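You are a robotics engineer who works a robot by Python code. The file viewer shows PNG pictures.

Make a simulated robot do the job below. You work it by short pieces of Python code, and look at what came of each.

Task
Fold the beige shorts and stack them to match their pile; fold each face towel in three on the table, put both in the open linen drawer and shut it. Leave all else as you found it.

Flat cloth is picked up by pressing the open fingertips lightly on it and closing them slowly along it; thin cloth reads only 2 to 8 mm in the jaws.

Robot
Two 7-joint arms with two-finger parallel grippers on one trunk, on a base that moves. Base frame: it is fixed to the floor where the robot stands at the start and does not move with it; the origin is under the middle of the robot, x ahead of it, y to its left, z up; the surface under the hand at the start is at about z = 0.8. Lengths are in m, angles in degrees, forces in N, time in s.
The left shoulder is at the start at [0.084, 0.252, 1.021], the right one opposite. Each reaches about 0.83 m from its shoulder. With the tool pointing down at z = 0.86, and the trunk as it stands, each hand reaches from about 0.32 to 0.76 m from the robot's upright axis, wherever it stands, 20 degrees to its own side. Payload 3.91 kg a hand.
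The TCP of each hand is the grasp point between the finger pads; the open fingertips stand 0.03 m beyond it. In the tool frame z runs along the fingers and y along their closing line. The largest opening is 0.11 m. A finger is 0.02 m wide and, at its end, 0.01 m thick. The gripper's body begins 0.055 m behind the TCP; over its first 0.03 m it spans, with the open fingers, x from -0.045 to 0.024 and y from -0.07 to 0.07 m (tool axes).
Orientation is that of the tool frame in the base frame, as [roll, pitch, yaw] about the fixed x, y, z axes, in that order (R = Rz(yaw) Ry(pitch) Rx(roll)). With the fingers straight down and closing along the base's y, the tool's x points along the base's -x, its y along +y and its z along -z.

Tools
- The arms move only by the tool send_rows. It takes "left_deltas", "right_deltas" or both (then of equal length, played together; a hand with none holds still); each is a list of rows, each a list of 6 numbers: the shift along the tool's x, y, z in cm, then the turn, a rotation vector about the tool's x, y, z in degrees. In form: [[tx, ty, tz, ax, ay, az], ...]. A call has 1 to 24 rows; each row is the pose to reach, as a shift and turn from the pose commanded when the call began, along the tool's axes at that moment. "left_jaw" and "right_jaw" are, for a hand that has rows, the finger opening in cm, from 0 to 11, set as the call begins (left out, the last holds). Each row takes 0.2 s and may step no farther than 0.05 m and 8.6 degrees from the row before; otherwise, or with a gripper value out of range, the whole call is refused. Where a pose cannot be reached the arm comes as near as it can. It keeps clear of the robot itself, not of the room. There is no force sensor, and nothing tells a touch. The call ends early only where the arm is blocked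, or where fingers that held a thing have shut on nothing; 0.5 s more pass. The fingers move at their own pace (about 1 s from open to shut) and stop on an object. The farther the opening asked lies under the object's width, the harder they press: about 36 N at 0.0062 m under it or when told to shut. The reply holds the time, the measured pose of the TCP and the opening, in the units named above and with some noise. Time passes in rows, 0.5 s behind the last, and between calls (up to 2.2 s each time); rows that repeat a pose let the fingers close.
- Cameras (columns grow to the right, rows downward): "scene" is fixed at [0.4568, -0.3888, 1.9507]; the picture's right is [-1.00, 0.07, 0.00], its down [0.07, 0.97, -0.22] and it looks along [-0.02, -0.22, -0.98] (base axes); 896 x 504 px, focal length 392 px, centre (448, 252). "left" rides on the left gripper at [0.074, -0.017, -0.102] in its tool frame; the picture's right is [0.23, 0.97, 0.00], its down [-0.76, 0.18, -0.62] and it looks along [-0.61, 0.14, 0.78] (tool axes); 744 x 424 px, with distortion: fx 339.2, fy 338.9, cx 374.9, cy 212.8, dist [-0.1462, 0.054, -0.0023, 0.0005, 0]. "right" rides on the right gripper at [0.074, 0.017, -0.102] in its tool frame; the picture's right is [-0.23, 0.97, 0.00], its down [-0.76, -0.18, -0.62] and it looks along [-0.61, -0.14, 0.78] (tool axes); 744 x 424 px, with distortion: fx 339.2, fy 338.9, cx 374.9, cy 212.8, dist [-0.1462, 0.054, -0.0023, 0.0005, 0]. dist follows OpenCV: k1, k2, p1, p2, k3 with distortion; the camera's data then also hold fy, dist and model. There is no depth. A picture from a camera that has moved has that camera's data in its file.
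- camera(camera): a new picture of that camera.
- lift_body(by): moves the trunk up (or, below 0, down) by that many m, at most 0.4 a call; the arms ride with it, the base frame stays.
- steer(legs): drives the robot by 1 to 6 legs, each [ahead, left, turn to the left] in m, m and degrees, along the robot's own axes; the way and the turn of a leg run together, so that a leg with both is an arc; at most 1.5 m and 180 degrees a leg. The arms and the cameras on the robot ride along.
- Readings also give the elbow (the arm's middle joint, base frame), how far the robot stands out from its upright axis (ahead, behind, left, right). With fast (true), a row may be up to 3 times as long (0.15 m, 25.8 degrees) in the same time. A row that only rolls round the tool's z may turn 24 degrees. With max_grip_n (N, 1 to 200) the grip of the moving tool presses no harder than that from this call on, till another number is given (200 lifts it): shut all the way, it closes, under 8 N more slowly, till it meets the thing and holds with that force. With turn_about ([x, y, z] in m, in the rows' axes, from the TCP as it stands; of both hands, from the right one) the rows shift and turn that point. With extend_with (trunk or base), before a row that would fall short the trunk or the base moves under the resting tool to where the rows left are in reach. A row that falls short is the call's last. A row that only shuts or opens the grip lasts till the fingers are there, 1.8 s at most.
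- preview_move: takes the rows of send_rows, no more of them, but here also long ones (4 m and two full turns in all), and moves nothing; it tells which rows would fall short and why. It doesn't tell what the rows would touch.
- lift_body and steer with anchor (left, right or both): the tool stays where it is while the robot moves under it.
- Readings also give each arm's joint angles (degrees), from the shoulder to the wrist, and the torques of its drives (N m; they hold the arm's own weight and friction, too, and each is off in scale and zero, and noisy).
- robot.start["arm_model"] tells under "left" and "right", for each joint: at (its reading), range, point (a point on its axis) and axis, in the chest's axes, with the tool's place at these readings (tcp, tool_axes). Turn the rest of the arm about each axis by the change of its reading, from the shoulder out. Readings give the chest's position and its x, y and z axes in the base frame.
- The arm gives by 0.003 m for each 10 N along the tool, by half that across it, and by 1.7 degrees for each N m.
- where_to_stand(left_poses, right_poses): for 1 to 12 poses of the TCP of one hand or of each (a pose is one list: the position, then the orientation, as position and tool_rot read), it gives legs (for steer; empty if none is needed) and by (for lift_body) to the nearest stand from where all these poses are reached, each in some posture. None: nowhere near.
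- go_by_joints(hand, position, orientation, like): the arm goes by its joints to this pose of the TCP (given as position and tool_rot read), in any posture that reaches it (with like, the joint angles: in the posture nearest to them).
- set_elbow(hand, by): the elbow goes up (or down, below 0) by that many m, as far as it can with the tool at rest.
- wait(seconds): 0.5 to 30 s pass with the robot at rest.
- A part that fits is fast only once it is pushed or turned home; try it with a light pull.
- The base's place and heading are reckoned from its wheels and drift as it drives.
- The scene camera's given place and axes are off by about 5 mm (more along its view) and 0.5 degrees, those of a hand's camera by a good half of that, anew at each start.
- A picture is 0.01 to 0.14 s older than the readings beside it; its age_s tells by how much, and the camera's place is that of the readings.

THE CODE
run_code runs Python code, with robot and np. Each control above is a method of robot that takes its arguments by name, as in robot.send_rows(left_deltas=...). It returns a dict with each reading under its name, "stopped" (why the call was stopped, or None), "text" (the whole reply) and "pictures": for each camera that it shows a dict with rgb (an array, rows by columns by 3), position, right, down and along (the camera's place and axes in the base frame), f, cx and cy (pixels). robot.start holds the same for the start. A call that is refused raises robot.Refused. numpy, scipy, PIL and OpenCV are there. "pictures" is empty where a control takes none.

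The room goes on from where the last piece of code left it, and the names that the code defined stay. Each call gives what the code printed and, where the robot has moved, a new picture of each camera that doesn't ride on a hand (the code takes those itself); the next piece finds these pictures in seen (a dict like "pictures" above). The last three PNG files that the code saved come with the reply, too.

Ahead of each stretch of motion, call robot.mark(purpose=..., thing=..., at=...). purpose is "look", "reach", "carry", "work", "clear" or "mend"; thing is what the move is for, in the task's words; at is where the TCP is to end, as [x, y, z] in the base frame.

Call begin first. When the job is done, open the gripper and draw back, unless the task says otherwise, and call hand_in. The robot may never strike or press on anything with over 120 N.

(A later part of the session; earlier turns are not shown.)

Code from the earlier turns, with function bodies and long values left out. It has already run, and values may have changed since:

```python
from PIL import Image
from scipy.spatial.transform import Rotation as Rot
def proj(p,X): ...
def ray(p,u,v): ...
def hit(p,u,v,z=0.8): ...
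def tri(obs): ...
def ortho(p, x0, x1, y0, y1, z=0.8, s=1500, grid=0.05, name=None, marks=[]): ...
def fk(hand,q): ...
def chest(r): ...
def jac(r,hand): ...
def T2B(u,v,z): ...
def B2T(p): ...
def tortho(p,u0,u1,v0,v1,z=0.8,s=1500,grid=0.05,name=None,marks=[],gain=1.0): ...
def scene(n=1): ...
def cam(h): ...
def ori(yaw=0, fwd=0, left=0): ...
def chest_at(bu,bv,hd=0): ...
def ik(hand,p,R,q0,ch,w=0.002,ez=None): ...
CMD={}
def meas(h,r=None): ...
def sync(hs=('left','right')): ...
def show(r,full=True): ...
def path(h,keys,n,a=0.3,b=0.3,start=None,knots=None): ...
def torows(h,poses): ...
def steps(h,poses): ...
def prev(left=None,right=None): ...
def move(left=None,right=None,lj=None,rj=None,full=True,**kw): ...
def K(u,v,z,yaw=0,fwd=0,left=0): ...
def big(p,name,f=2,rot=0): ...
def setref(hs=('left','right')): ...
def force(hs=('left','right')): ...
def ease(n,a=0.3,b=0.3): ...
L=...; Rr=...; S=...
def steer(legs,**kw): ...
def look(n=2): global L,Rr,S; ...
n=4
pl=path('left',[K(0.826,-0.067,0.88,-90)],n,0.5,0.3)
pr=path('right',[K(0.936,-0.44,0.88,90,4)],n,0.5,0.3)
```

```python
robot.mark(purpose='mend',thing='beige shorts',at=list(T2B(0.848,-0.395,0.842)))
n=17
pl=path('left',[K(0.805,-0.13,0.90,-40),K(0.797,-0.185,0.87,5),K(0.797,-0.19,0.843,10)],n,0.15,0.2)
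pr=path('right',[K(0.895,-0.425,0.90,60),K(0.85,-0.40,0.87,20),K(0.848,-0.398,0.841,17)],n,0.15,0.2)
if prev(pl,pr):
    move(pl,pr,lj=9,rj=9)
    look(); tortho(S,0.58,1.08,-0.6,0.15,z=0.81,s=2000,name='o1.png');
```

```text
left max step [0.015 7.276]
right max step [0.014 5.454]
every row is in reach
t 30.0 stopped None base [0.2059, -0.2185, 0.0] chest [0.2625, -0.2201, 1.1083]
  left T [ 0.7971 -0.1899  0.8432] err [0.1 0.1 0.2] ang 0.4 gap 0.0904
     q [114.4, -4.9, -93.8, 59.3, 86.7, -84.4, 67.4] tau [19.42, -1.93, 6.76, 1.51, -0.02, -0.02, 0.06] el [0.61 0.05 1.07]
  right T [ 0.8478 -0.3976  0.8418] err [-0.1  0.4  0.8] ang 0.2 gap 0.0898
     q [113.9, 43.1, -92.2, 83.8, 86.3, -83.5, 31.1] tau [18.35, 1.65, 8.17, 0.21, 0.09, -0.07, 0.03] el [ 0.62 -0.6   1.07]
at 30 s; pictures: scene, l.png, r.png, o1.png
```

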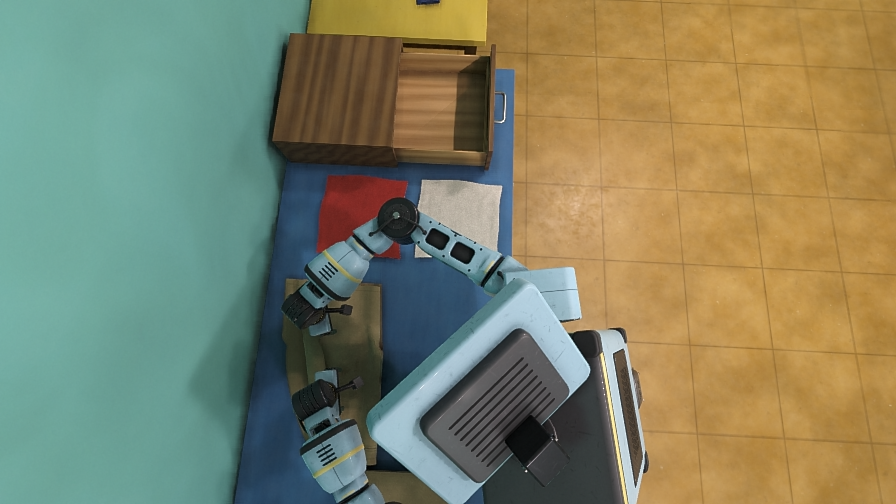

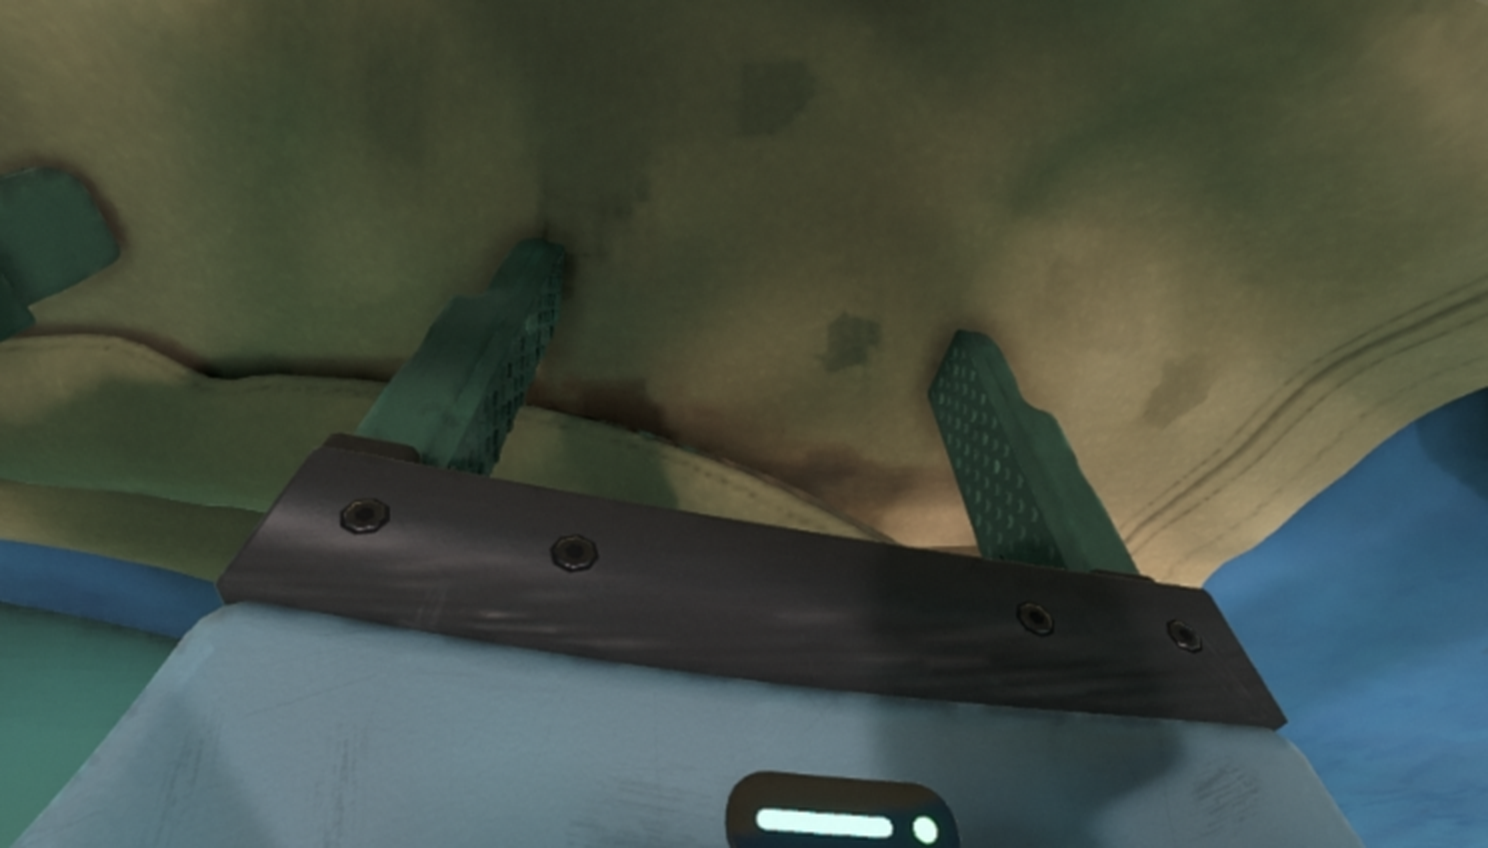

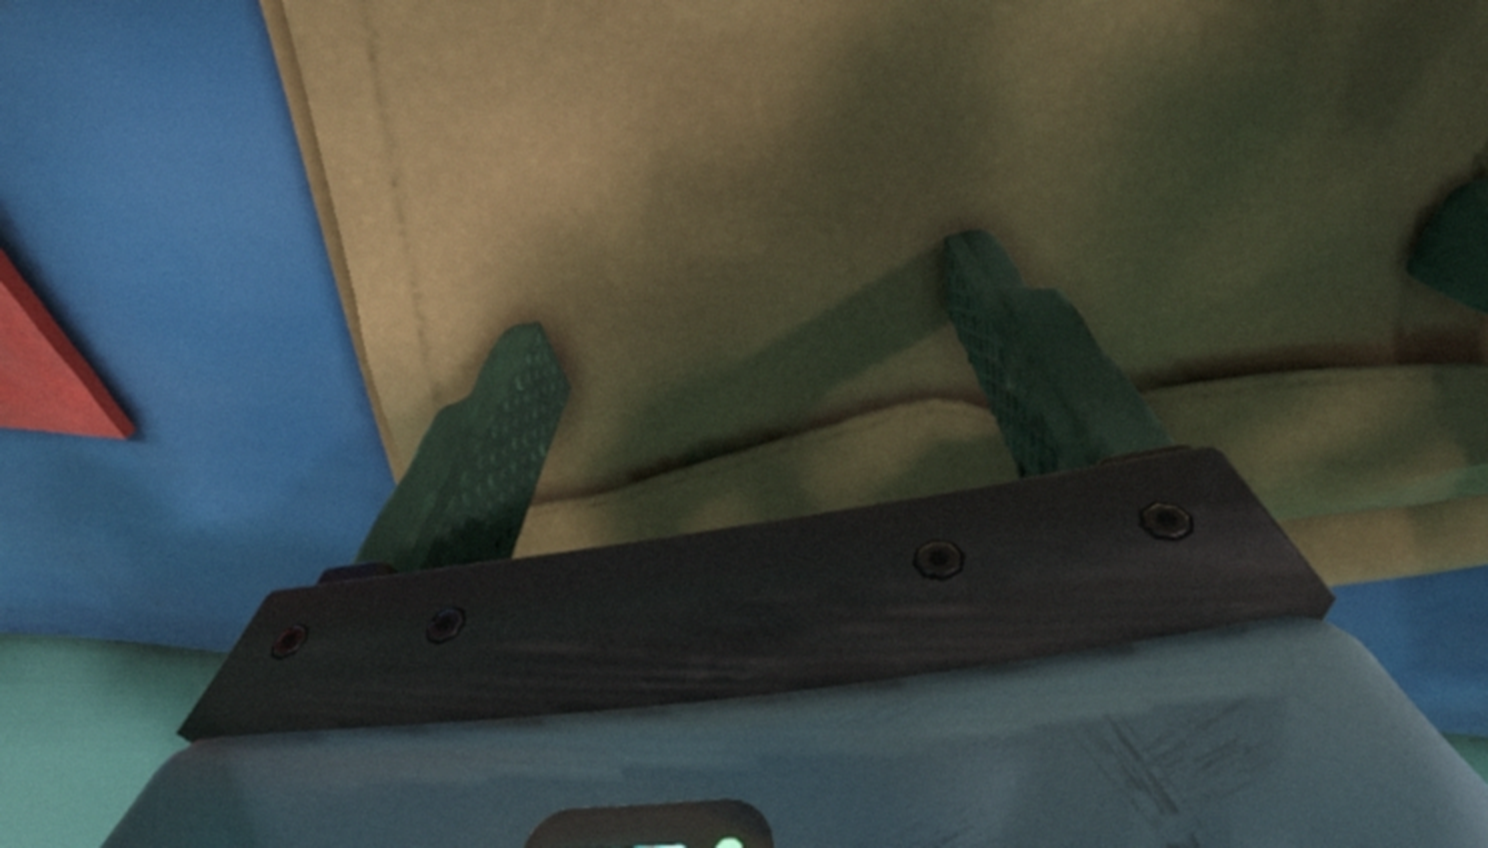

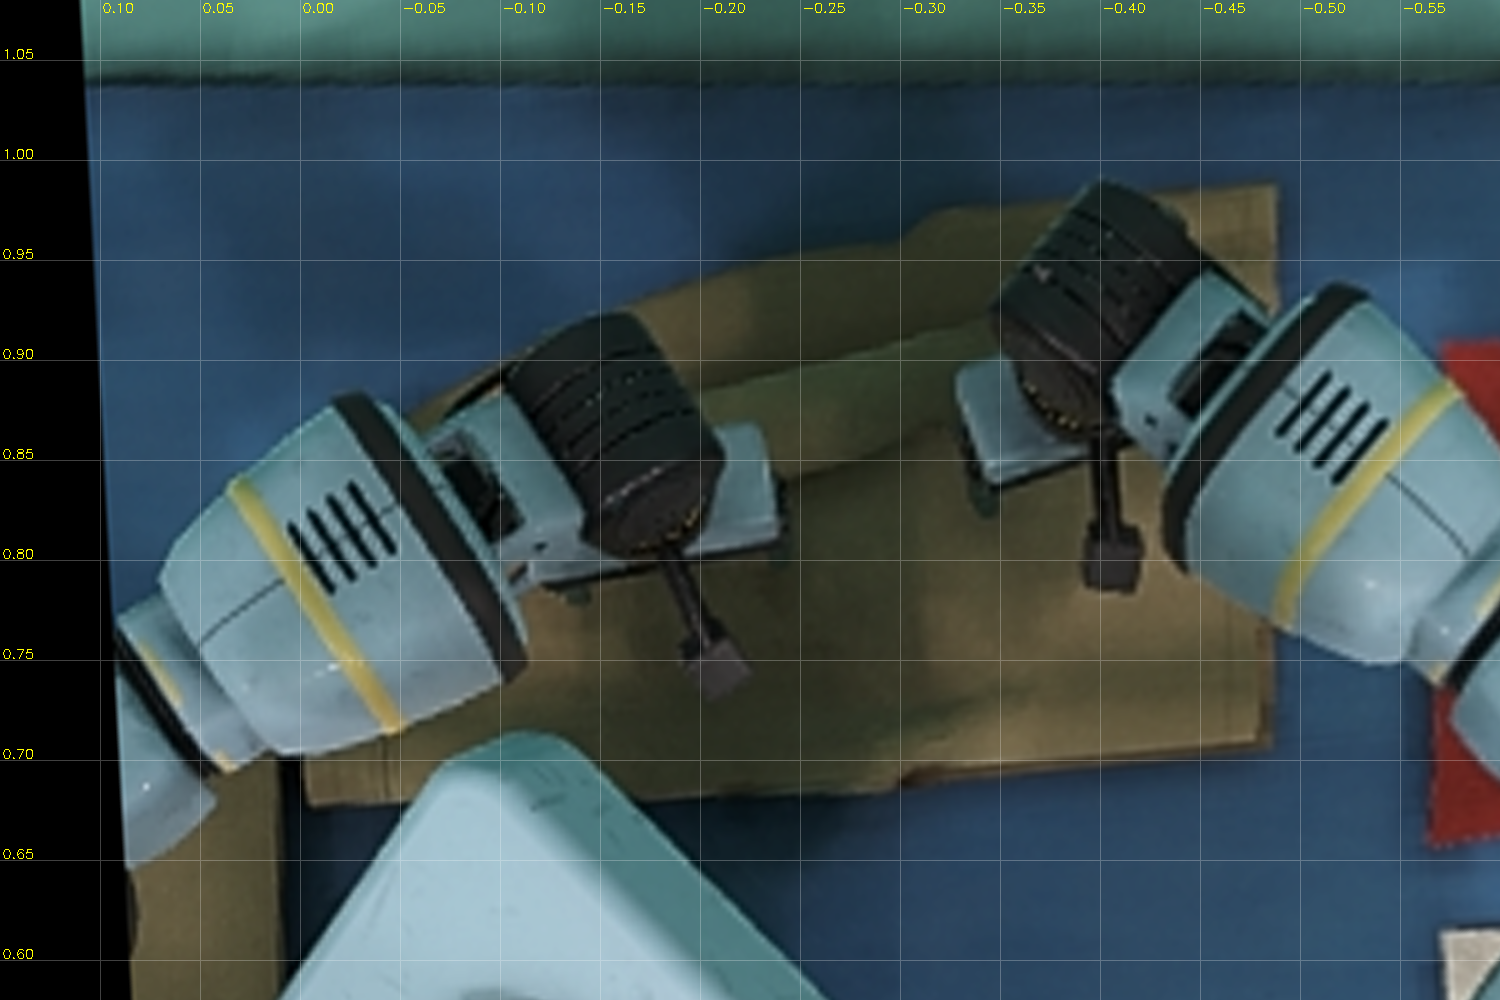

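```python
robot.mark(purpose='mend',thing='beige shorts',at=list(T2B(0.955,-0.385,0.846)))
n=10
pl=path('left',[K(0.845,-0.186,0.8425,10,2),K(0.885,-0.18,0.845,10,9),K(0.915,-0.175,0.847,10,16)],n,0.15,0.2,knots=[0,.4,.75,1])
pr=path('right',[K(0.89,-0.393,0.8405,16,0),K(0.928,-0.388,0.843,14,5),K(0.956,-0.385,0.845,12,11)],n,0.15,0.2,knots=[0,.4,.75,1])
if prev(pl,pr):
    move(pl,pr)
    look(); tortho(S,0.58,1.08,-0.6,0.15,z=0.81,s=2000,name='o1.png');
```

```text
left max step [0.015 3.394]
right max step [0.014 3.066]
left hand would fall short: row 8, 9, 10 (row 8: the arm would meet the robot's body; short by 0.015 m and 3.0 degrees; the last pose is in reach with the trunk moved by -0.05 m; with extend_with the robot looks for a place from which the rows are in reach)
at 30 s; pictures: scene
```

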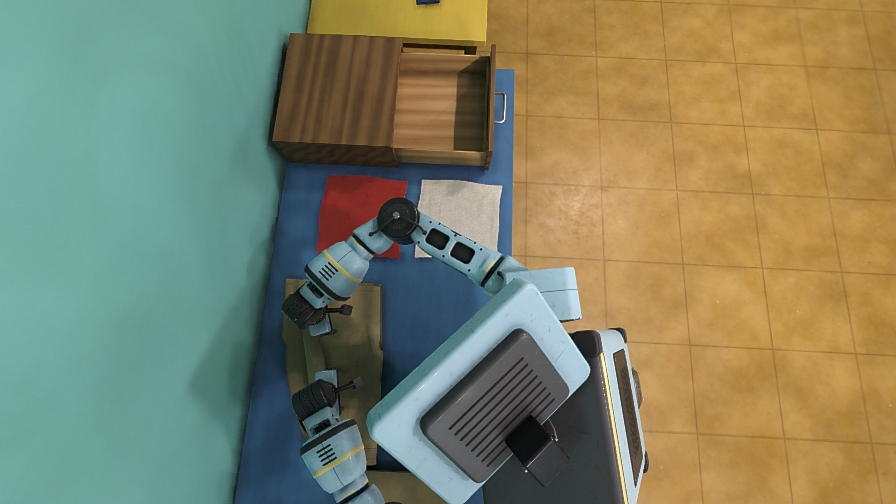

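```python
for lf,fw in [(-4,22),(-6,26),(-8,28)]:
    pl=path('left',[K(0.845,-0.186,0.8425,10,5,lf*0.2),K(0.885,-0.178,0.846,10,fw*0.65,lf*0.6),K(0.912,-0.17,0.849,10,fw,lf)],n,0.15,0.2,knots=[0,.4,.75,1])
    if prev(pl,pr):
        for p,R in pl[::3]: print([round(float((p+R@np.array([sx*.01,sy*.05,.03]))[2]),3) for sx in(1,-1) for sy in (1,-1)])
        move(pl,pr)
        look(); tortho(S,0.58,1.08,-0.6,0.15,z=0.81,s=2000,name='o1.png'); break
```

```text
left max step [0.015 3.813]
right max step [0.014 3.066]
every row is in reach
[0.813, 0.813, 0.813, 0.813]
[0.81, 0.813, 0.812, 0.815]
[0.81, 0.819, 0.815, 0.824]
[0.811, 0.824, 0.818, 0.831]
t 32.5 stopped None base [0.2059, -0.2184, 0.0] chest [0.2629, -0.2202, 1.1077]
  left T [ 0.912  -0.1701  0.85  ] err [-0.  -0.1  1. ] ang 0.2 gap 0.0904
     q [115.0, -7.1, -96.6, 45.0, 77.0, -64.4, 58.5] tau [20.75, -2.11, 5.79, 0.14, -0.21, 0.06, 0.04] el [0.61 0.04 1.07]
  right T [ 0.9555 -0.385   0.8457] err [-0.5  0.1  0.7] ang 0.1 gap 0.0898
     q [114.9, 30.6, -93.0, 58.8, 82.5, -74.0, 25.0] tau [20.56, 1.12, 6.7, 0.04, -0.09, 0.21, 0.13] el [ 0.65 -0.54  1.07]
at 32 s; pictures: scene, l.png, r.png, o1.png
```

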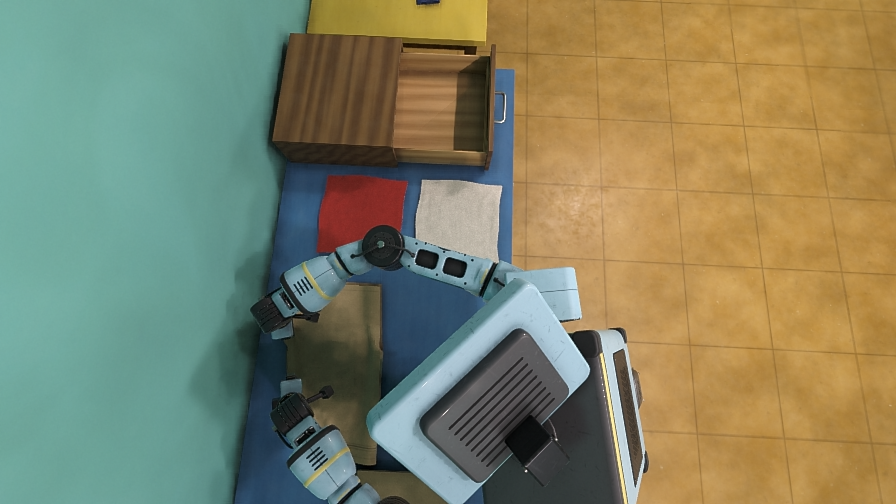

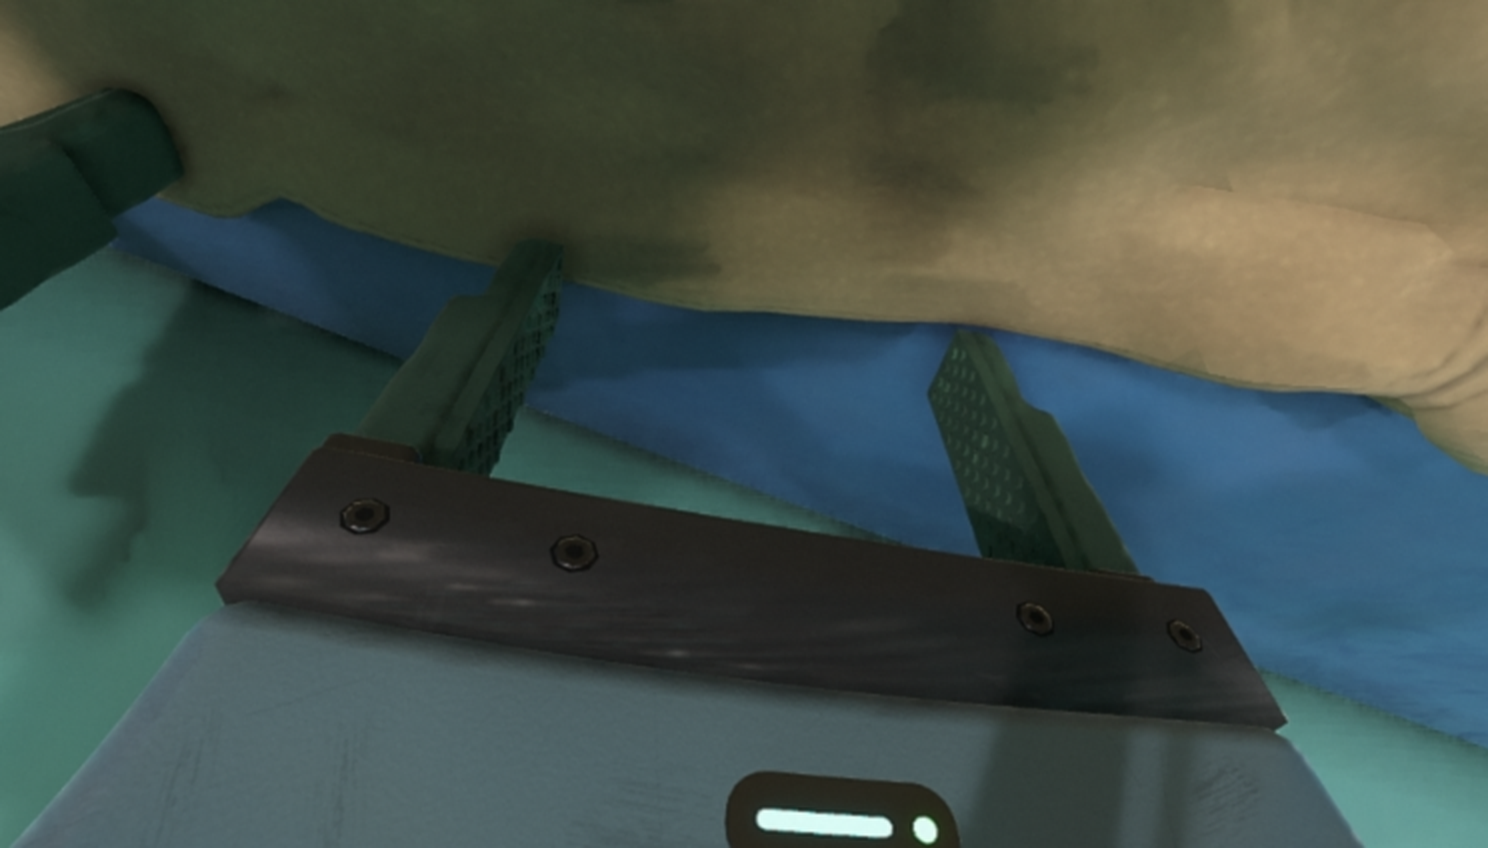

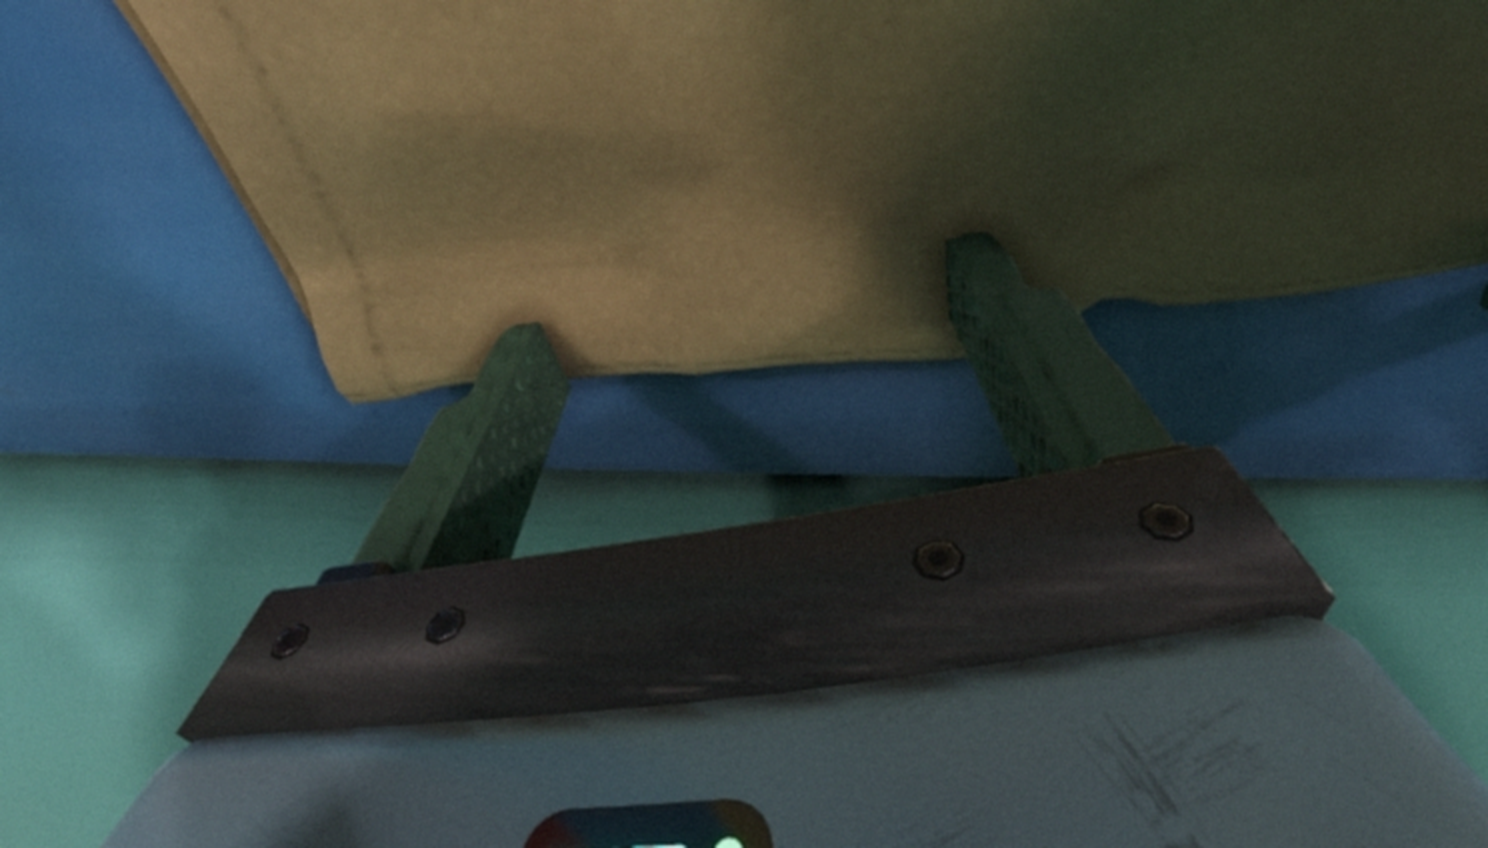

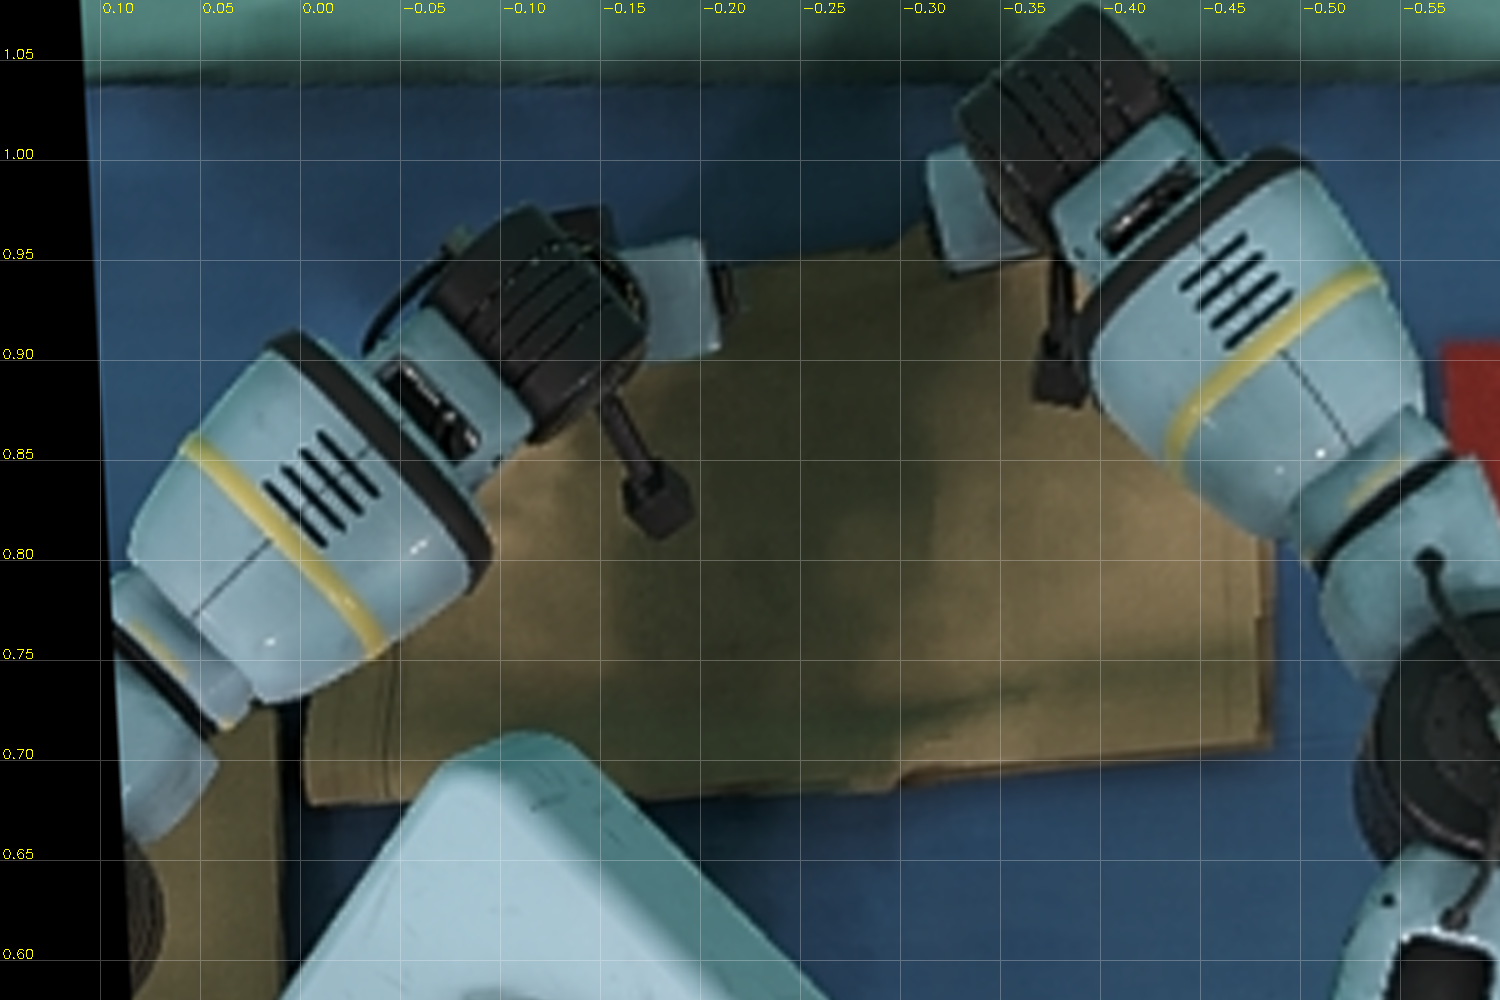

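```python
def E(k): return [float(x) for x in k[0]]+[float(x) for x in Rot.from_matrix(k[1]).as_euler('xyz',degrees=True)]
n=14
pl=path('left',[K(0.86,-0.165,0.89,7,14,-3),K(0.74,-0.22,0.89,2,3),K(0.712,-0.25,0.836,0)],n,0.15,0.2)
pr=path('right',[K(0.945,-0.37,0.88,10,9),K(0.928,-0.28,0.885,3,3),K(0.925,-0.25,0.836,0)],n,0.15,0.2)
prev(pl,pr)
lay=[(0.29,1.08,0),(0.16,0.96,15),(0.015,0.86,35)]
r=robot.where_to_stand(left_poses=[E(K(0.492,v,z,0,0,lf)) for v,z,lf in lay],right_poses=[E(K(0.705,v,z,0,0,lf)) for v,z,lf in lay]); print(r['text'])
for b in [(0.15,0.15,0),(0.2,0.12,0),(0.2,0.15,0),(0.2,0.1,10),(0.15,0.1,15),(0.15,0.15,10),(0.2,0.05,20)]:
    print(b)
    for h,u,q in (('left',0.492,np.array([114,10,-93,80,86,-84,67.])),('right',0.705,np.array([114,30,-92,80,86,-84,20.]))):
        for v,z,lf in lay:
            q,e,el=ik(h,*K(u,v,z,0,0,lf),q,chest_at(*b)); print('   ',h,v,q.round(0),round(e,2),B2T(el).round(2))
```

```text
left max step [0.026 2.719]
right max step [0.019 1.599]
every row is in reach
legs: None
by: None
(0.15, 0.15, 0)
    left 0.29 [ 139.   31.  -76.  121.  116. -101.   87.] 0.0 [0.45 0.59 1.2 ]
    left 0.16 [133.  -0. -92. 108. 105. -98. 100.] 0.0 [0.51 0.42 1.17]
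    left 0.015 [ 111.  -23.  -95.   80.   86. -115.   97.] 6.53 [0.5  0.29 1.05]
    right 0.29 [ 137.  -11.  -83.   43.   99. -104.   63.] 0.0 [0.55 0.04 1.19]
    right 0.16 [120.  25. -81.  89.  94. -84.  71.] 0.0 [ 0.58 -0.17  1.1 ]
    right 0.015 [100.  54. -76. 100. 102. -62.  45.] 0.0 [ 0.49 -0.32  1.03]
(0.2, 0.12, 0)
    left 0.29 [141.  38. -74. 131. 122. -99.  91.] 0.0 [0.47 0.59 1.2 ]
    left 0.16 [136.   4. -92. 120. 108. -95. 108.] 0.0 [0.56 0.41 1.18]
    left 0.015 [ 112.  -23.  -97.   88.   91. -115.  106.] 4.33 [0.55 0.26 1.05]
    right 0.29 [ 137.  -12.  -83.   52.  101. -103.   73.] 0.0 [0.59 0.01 1.19]
    right 0.16 [120.  23. -82.  97.  93. -83.  82.] 0.0 [ 0.63 -0.19  1.1 ]
    right 0.015 [101.  55. -80. 111.  96. -58.  57.] 0.0 [ 0.54 -0.35  1.03]
(0.2, 0.15, 0)
    left 0.29 [142.  32. -75. 129. 121. -98.  95.] 0.0 [0.49 0.59 1.21]
    left 0.16 [137.  -2. -93. 116. 108. -94. 108.] 0.0 [0.56 0.41 1.19]
    left 0.015 [ 110.  -23.  -95.   87.   89. -115.  106.] 6.81 [0.55 0.29 1.04]
    right 0.29 [ 137.   -5.  -83.   61.  103. -102.   76.] 0.0 [0.61 0.01 1.2 ]
    right 0.16 [121.  28. -83. 101.  95. -82.  80.] 0.0 [ 0.62 -0.18  1.11]
    right 0.015 [102.  60. -82. 112. 100. -57.  52.] 0.0 [ 0.52 -0.34  1.04]
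(0.2, 0.1, 10)
    left 0.29 [ 139.   31.  -74.  124.  118. -101.   81.] 0.0 [0.42 0.58 1.2 ]
    left 0.16 [135.  -2. -91. 116. 105. -97.  99.] 0.0 [0.51 0.42 1.18]
    left 0.015 [ 110.  -23.  -96.   93.   86. -115.  100.] 7.27 [0.52 0.3  1.04]
    right 0.29 [ 137.    1.  -85.   64.  103. -102.   83.] 0.0 [ 0.64 -0.    1.2 ]
    right 0.16 [122.  35. -84. 106.  94. -81.  89.] 0.0 [ 0.67 -0.19  1.11]
    right 0.015 [105.  69. -87. 120.  95. -51.  62.] 0.0 [ 0.57 -0.37  1.06]
(0.15, 0.1, 15)
    left 0.29 [ 136.   21.  -76.  110.  111. -103.   71.] 0.0 [0.37 0.56 1.19]
    left 0.16 [ 132.   -7.  -91.  102.  100. -100.   86.] 0.0 [0.44 0.41 1.16]
    left 0.015 [ 108.  -23.  -94.   88.   78. -115.   89.] 9.66 [0.45 0.32 1.03]
    right 0.29 [ 136.    6.  -85.   59.  101. -104.   77.] 0.0 [0.61 0.01 1.19]
    right 0.16 [122.  41. -84. 101.  94. -82.  83.] 0.0 [ 0.64 -0.19  1.11]
    right 0.015 [105.  74. -87. 114. 101. -51.  55.] 0.0 [ 0.54 -0.35  1.07]
(0.15, 0.15, 10)
    left 0.29 [ 137.   19.  -76.  112.  113. -101.   80.] 0.0 [0.41 0.58 1.2 ]
    left 0.16 [133. -10. -92.  99. 103. -99.  91.] 0.0 [0.47 0.42 1.17]
    left 0.015 [ 107.  -23.  -93.   86.   78. -115.   92.] 11.49 [0.46 0.34 1.03]
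    right 0.29 [ 137.    8.  -85.   64.  102. -103.   76.] 0.0 [0.6  0.01 1.19]
    right 0.16 [122.  41. -84. 101.  96. -82.  77.] 0.0 [ 0.61 -0.18  1.11]
    right 0.015 [104.  72. -85. 109. 106. -55.  46.] 0.0 [ 0.51 -0.33  1.06]
(0.2, 0.05, 20)
    left 0.29 [ 136.   27.  -74.  117.  114. -103.   67.] 0.0 [0.35 0.55 1.19]
    left 0.16 [133.  -2. -90. 114. 101. -99.  89.] 0.0 [0.46 0.42 1.17]
    left 0.015 [ 110.  -23.  -97.   97.   82. -115.   94.] 7.42 [0.48 0.3  1.04]
    right 0.29 [ 137.    7.  -86.   66.  103. -103.   88.] 0.0 [ 0.67 -0.01  1.2 ]
    right 0.16 [123.  42. -86. 110.  93. -80.  96.] 0.0 [ 0.71 -0.2   1.11]
    right 0.015 [108.  78. -93. 127.  89. -46.  73.] 0.0 [ 0.61 -0.38  1.07]
at 32 s; pictures: scene
```

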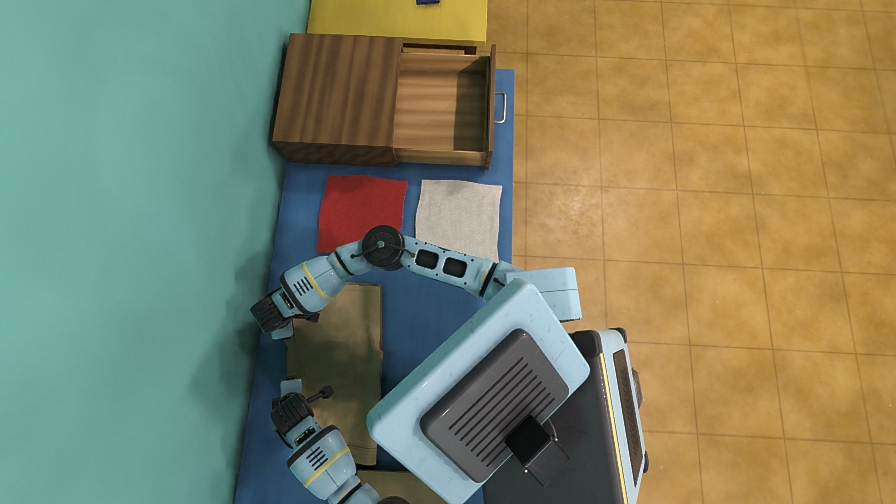

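```python
robot.mark(purpose='reach',thing='beige shorts',at=list(T2B(0.712,-0.25,0.835)))
n=13
pl=path('left',[K(0.86,-0.165,0.89,7,14,-3),K(0.74,-0.22,0.885,2,3),K(0.714,-0.25,0.848,0)],n,0.15,0.2)
pr=path('right',[K(0.945,-0.37,0.875,10,9),K(0.928,-0.28,0.878,3,3),K(0.925,-0.25,0.848,0)],n,0.15,0.2)
if prev(pl,pr):
    move(pl,pr,lj=6.5,rj=6.5)
    look(); tortho(S,0.58,1.08,-0.6,0.15,z=0.81,s=2000,name='o1.png');
```

```text
left max step [0.026 2.802]
right max step [0.018 1.575]
every row is in reach
t 35.5 stopped None base [0.2059, -0.2185, 0.0] chest [0.2628, -0.2202, 1.1082]
  left T [ 0.7142 -0.2503  0.8479] err [ 0.2 -0.3 -0.1] ang 0.3 gap 0.0653
     q [115.8, -7.1, -95.7, 75.0, 87.1, -83.8, 75.1] tau [16.42, -1.68, 7.62, 0.76, 0.07, -0.04, 0.05] el [0.61 0.04 1.07]
  right T [ 0.9243 -0.2502  0.8484] err [-0.7 -0.1  0.4] ang 0.3 gap 0.0646
     q [114.7, 10.7, -91.1, 43.2, 88.0, -84.5, 39.7] tau [21.89, 1.26, 5.17, 0.4, 0.03, 0.01, 0.14] el [ 0.67 -0.42  1.07]
at 35 s; pictures: scene, l.png, r.png, o1.png
```

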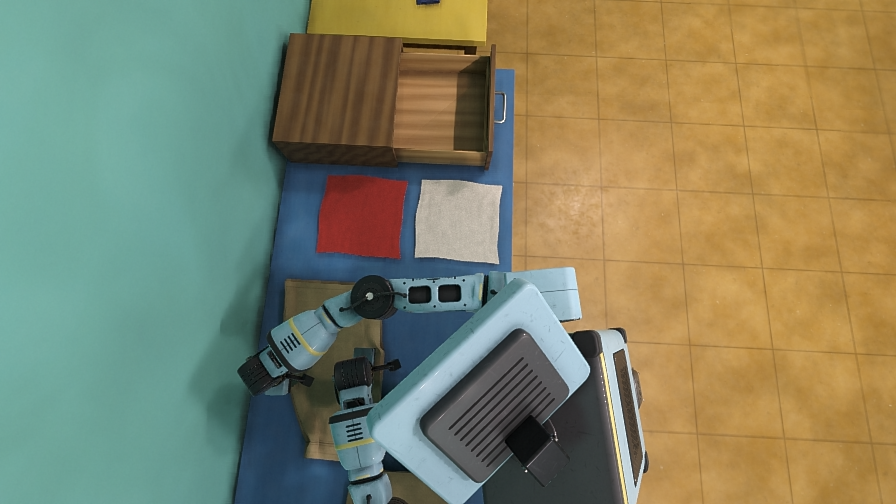

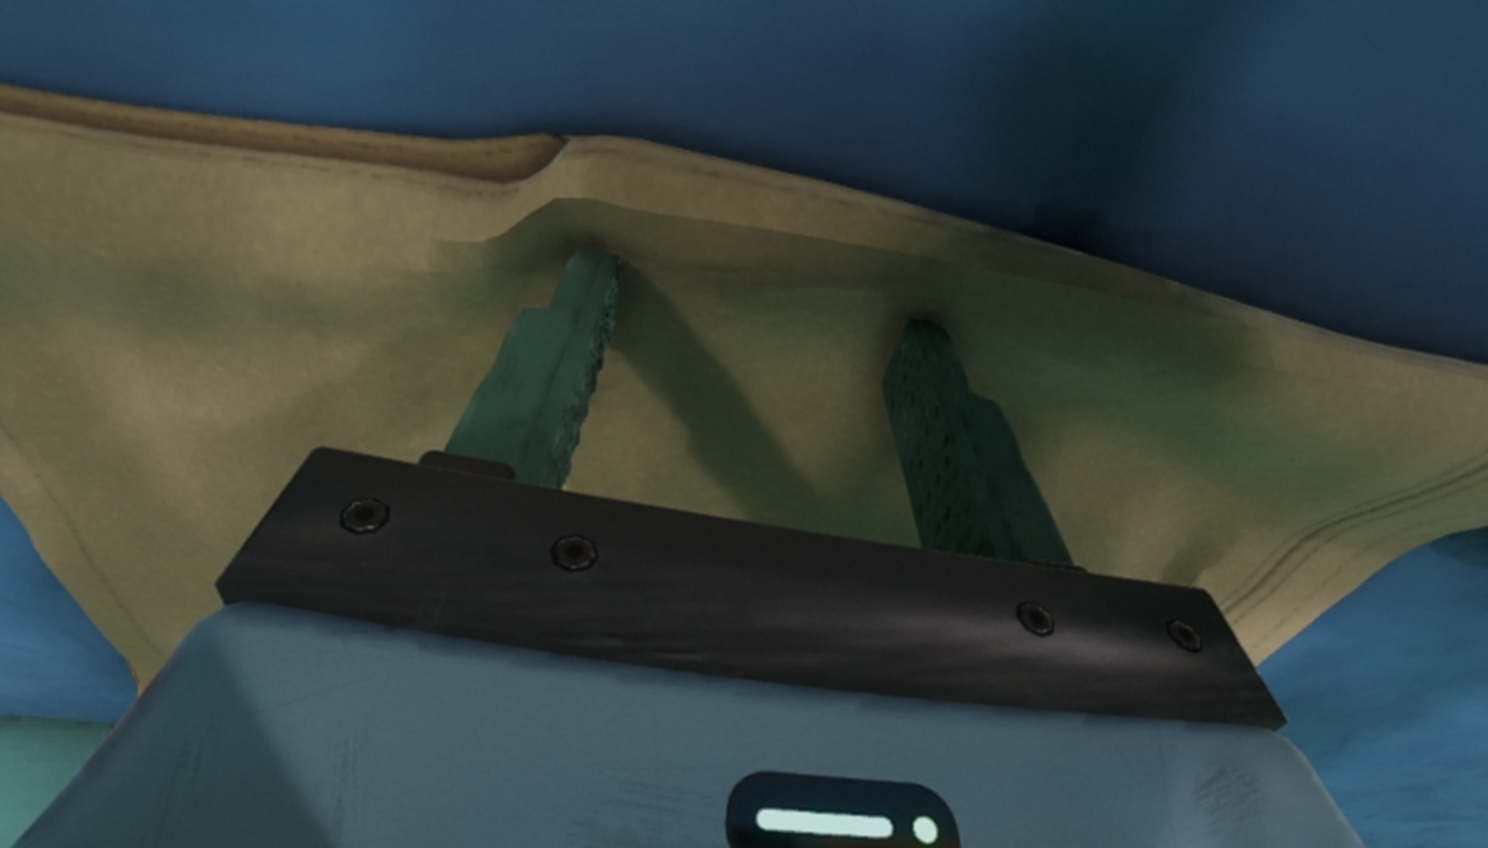

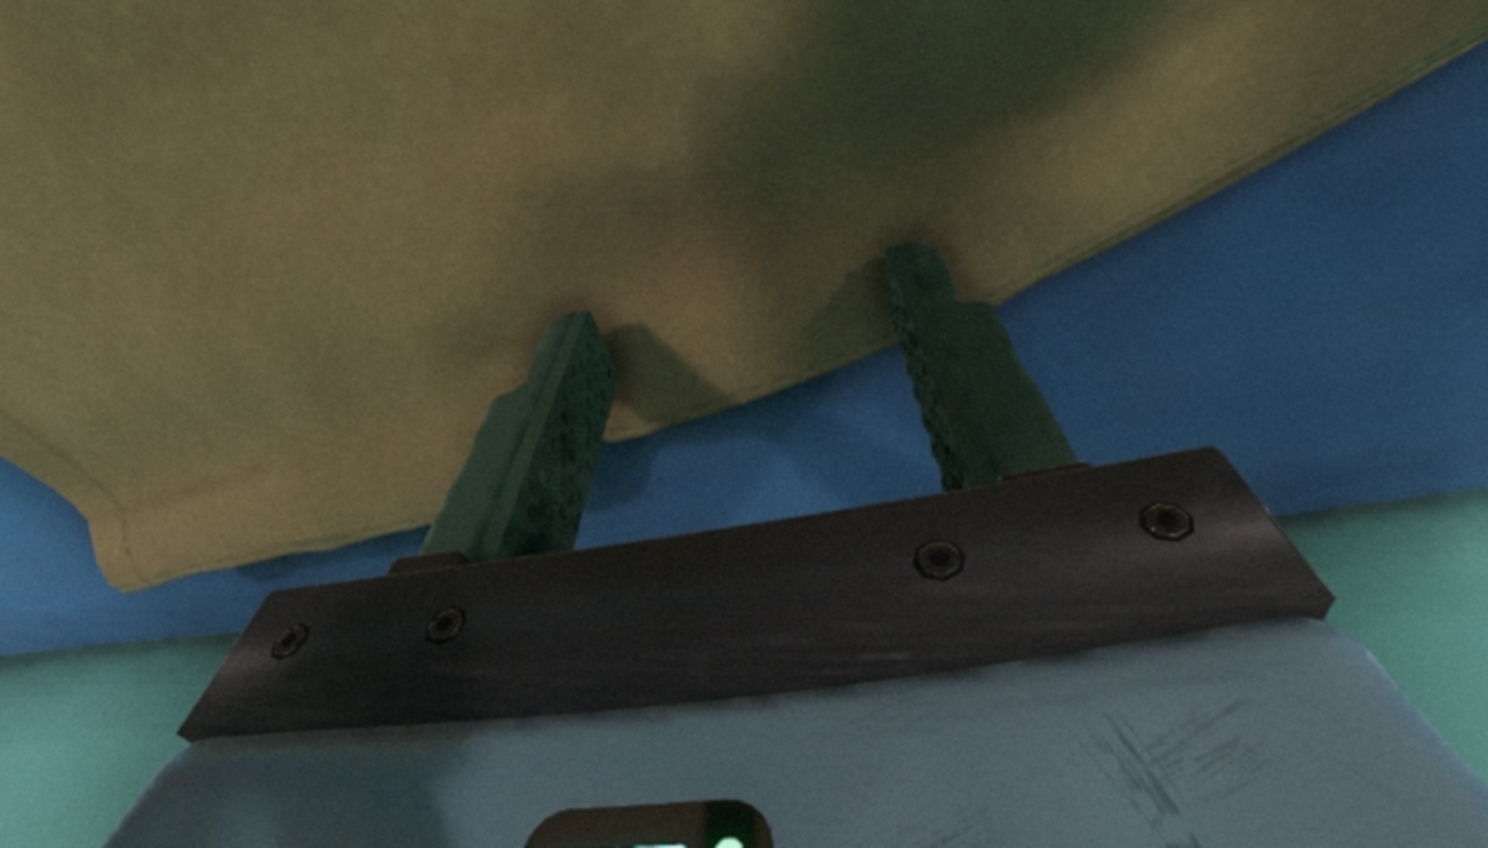

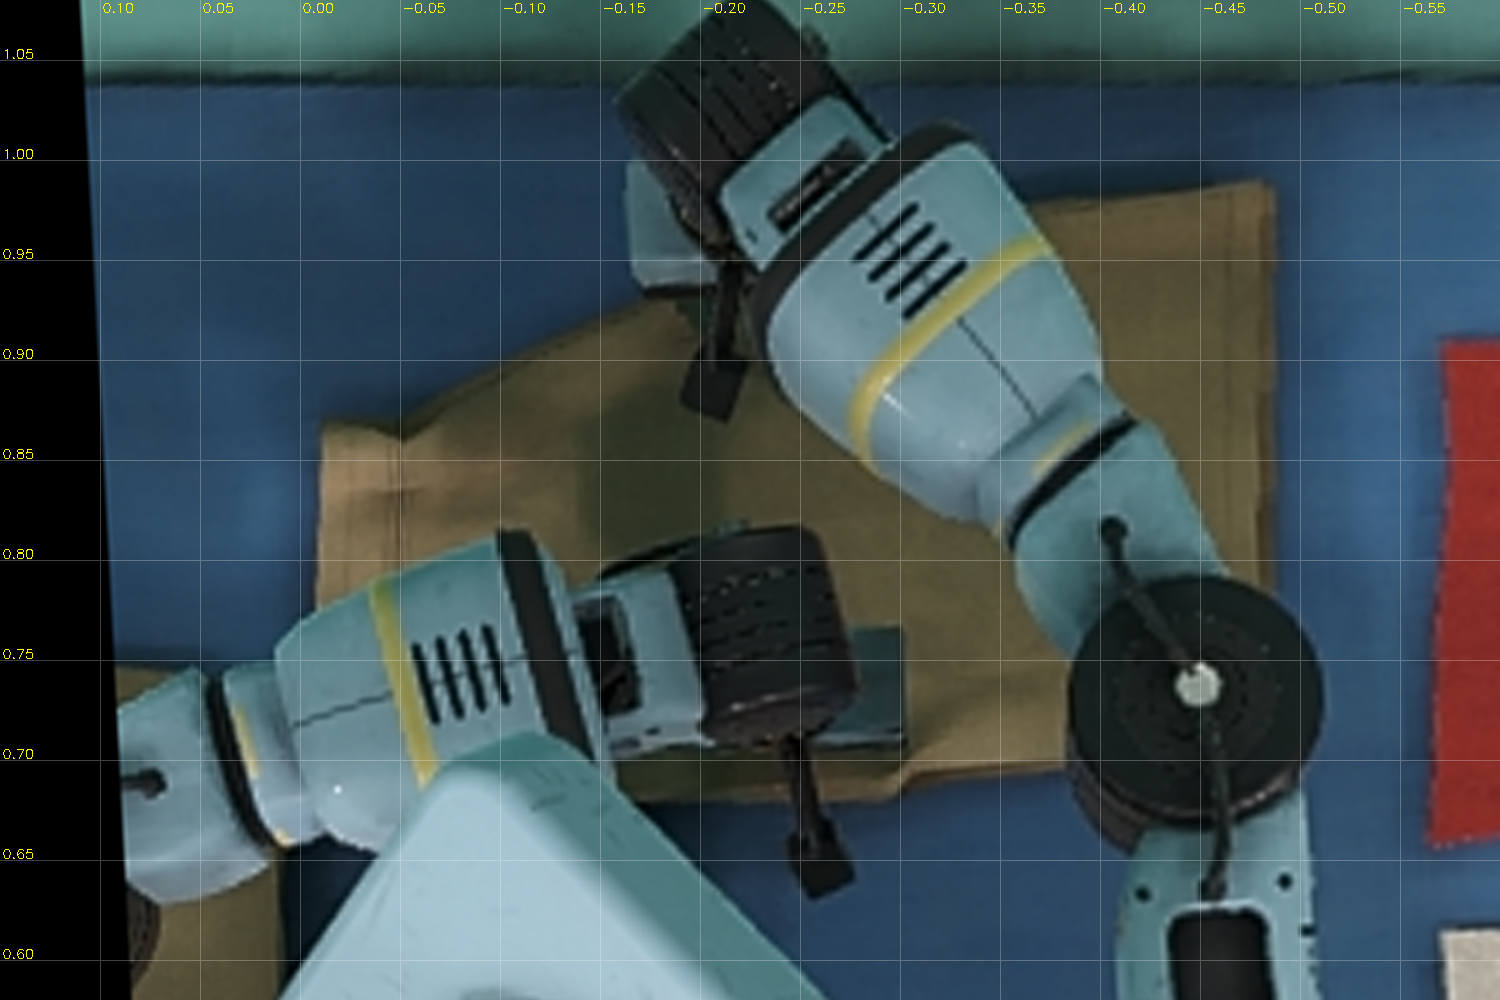

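```python
setref()
move(path('left',[K(0.714,-0.25,0.8335,0)],3),path('right',[K(0.925,-0.25,0.832,0)],3)); force()
```

```text
t 36.3 stopped None base [0.2059, -0.2185, 0.0] chest [0.2619, -0.2199, 1.1085]
  left T [ 0.7136 -0.2499  0.8368] err [-0.4  0.1  3.3] ang 0.4 gap 0.0653
     q [114.6, -7.2, -96.3, 74.5, 86.1, -82.9, 74.9] tau [13.62, -2.18, 5.91, 0.4, 0.05, 0.07, 0.08] el [0.61 0.04 1.06]
  right T [ 0.9248 -0.2506  0.8351] err [-0.3 -0.5  3.1] ang 0.5 gap 0.0646
     q [113.3, 10.2, -91.1, 42.0, 87.3, -83.3, 39.2] tau [18.19, 0.03, 4.27, 0.12, 0.02, -0.02, 0.04] el [ 0.67 -0.42  1.06]
force on tool {'left': array([-0.2,  1. ,  6.7]), 'right': array([ 0.2, -0.9,  5.9])}
at 36 s; pictures: scene
```

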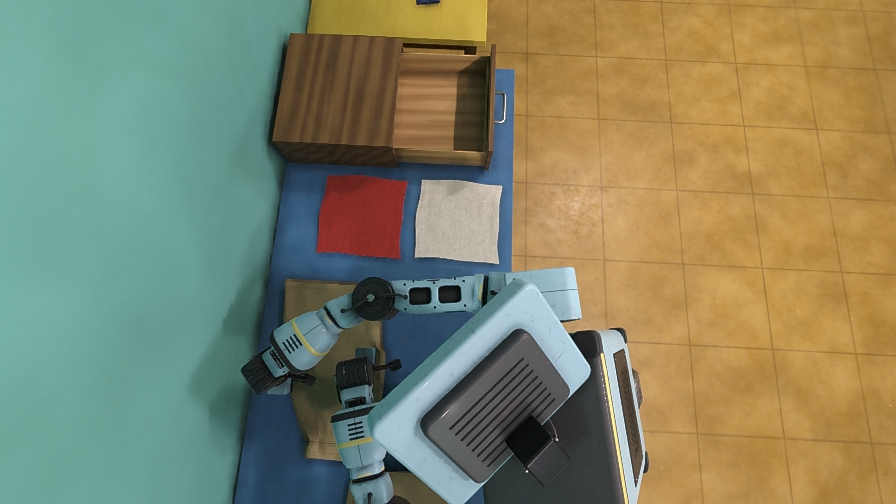

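```python
Sb=scene(3)
robot.mark(purpose='work',thing='beige shorts',at=list(T2B(0.714,-0.25,0.8335)))
move([CMD['left']],[CMD['right']],lj=4,rj=4,full=False); force()
look(3); 
a=tortho(Sb,0.65,1.02,-0.55,0.05,z=0.81,s=2000,gain=1.3); b=tortho(S,0.65,1.02,-0.55,0.05,z=0.81,s=2000,gain=1.3)
Image.fromarray(np.vstack([a,b])).save('o1.png')
```

```text
t 37.5 stopped None base [0.2059, -0.2185, 0.0] chest [0.2619, -0.2199, 1.1084]
  left T [ 0.7134 -0.2501  0.8366] err [-0.6  0.   3.1] ang 0.4 gap 0.0394
  right T [ 0.9248 -0.25    0.835 ] err [-0.2  0.1  3. ] ang 0.1 gap 0.0384
force on tool {'left': array([0.7, 1. , 6.1]), 'right': array([ 0.5, -1. ,  5.2])}
at 38 s; pictures: scene, l.png, r.png, o1.png
```

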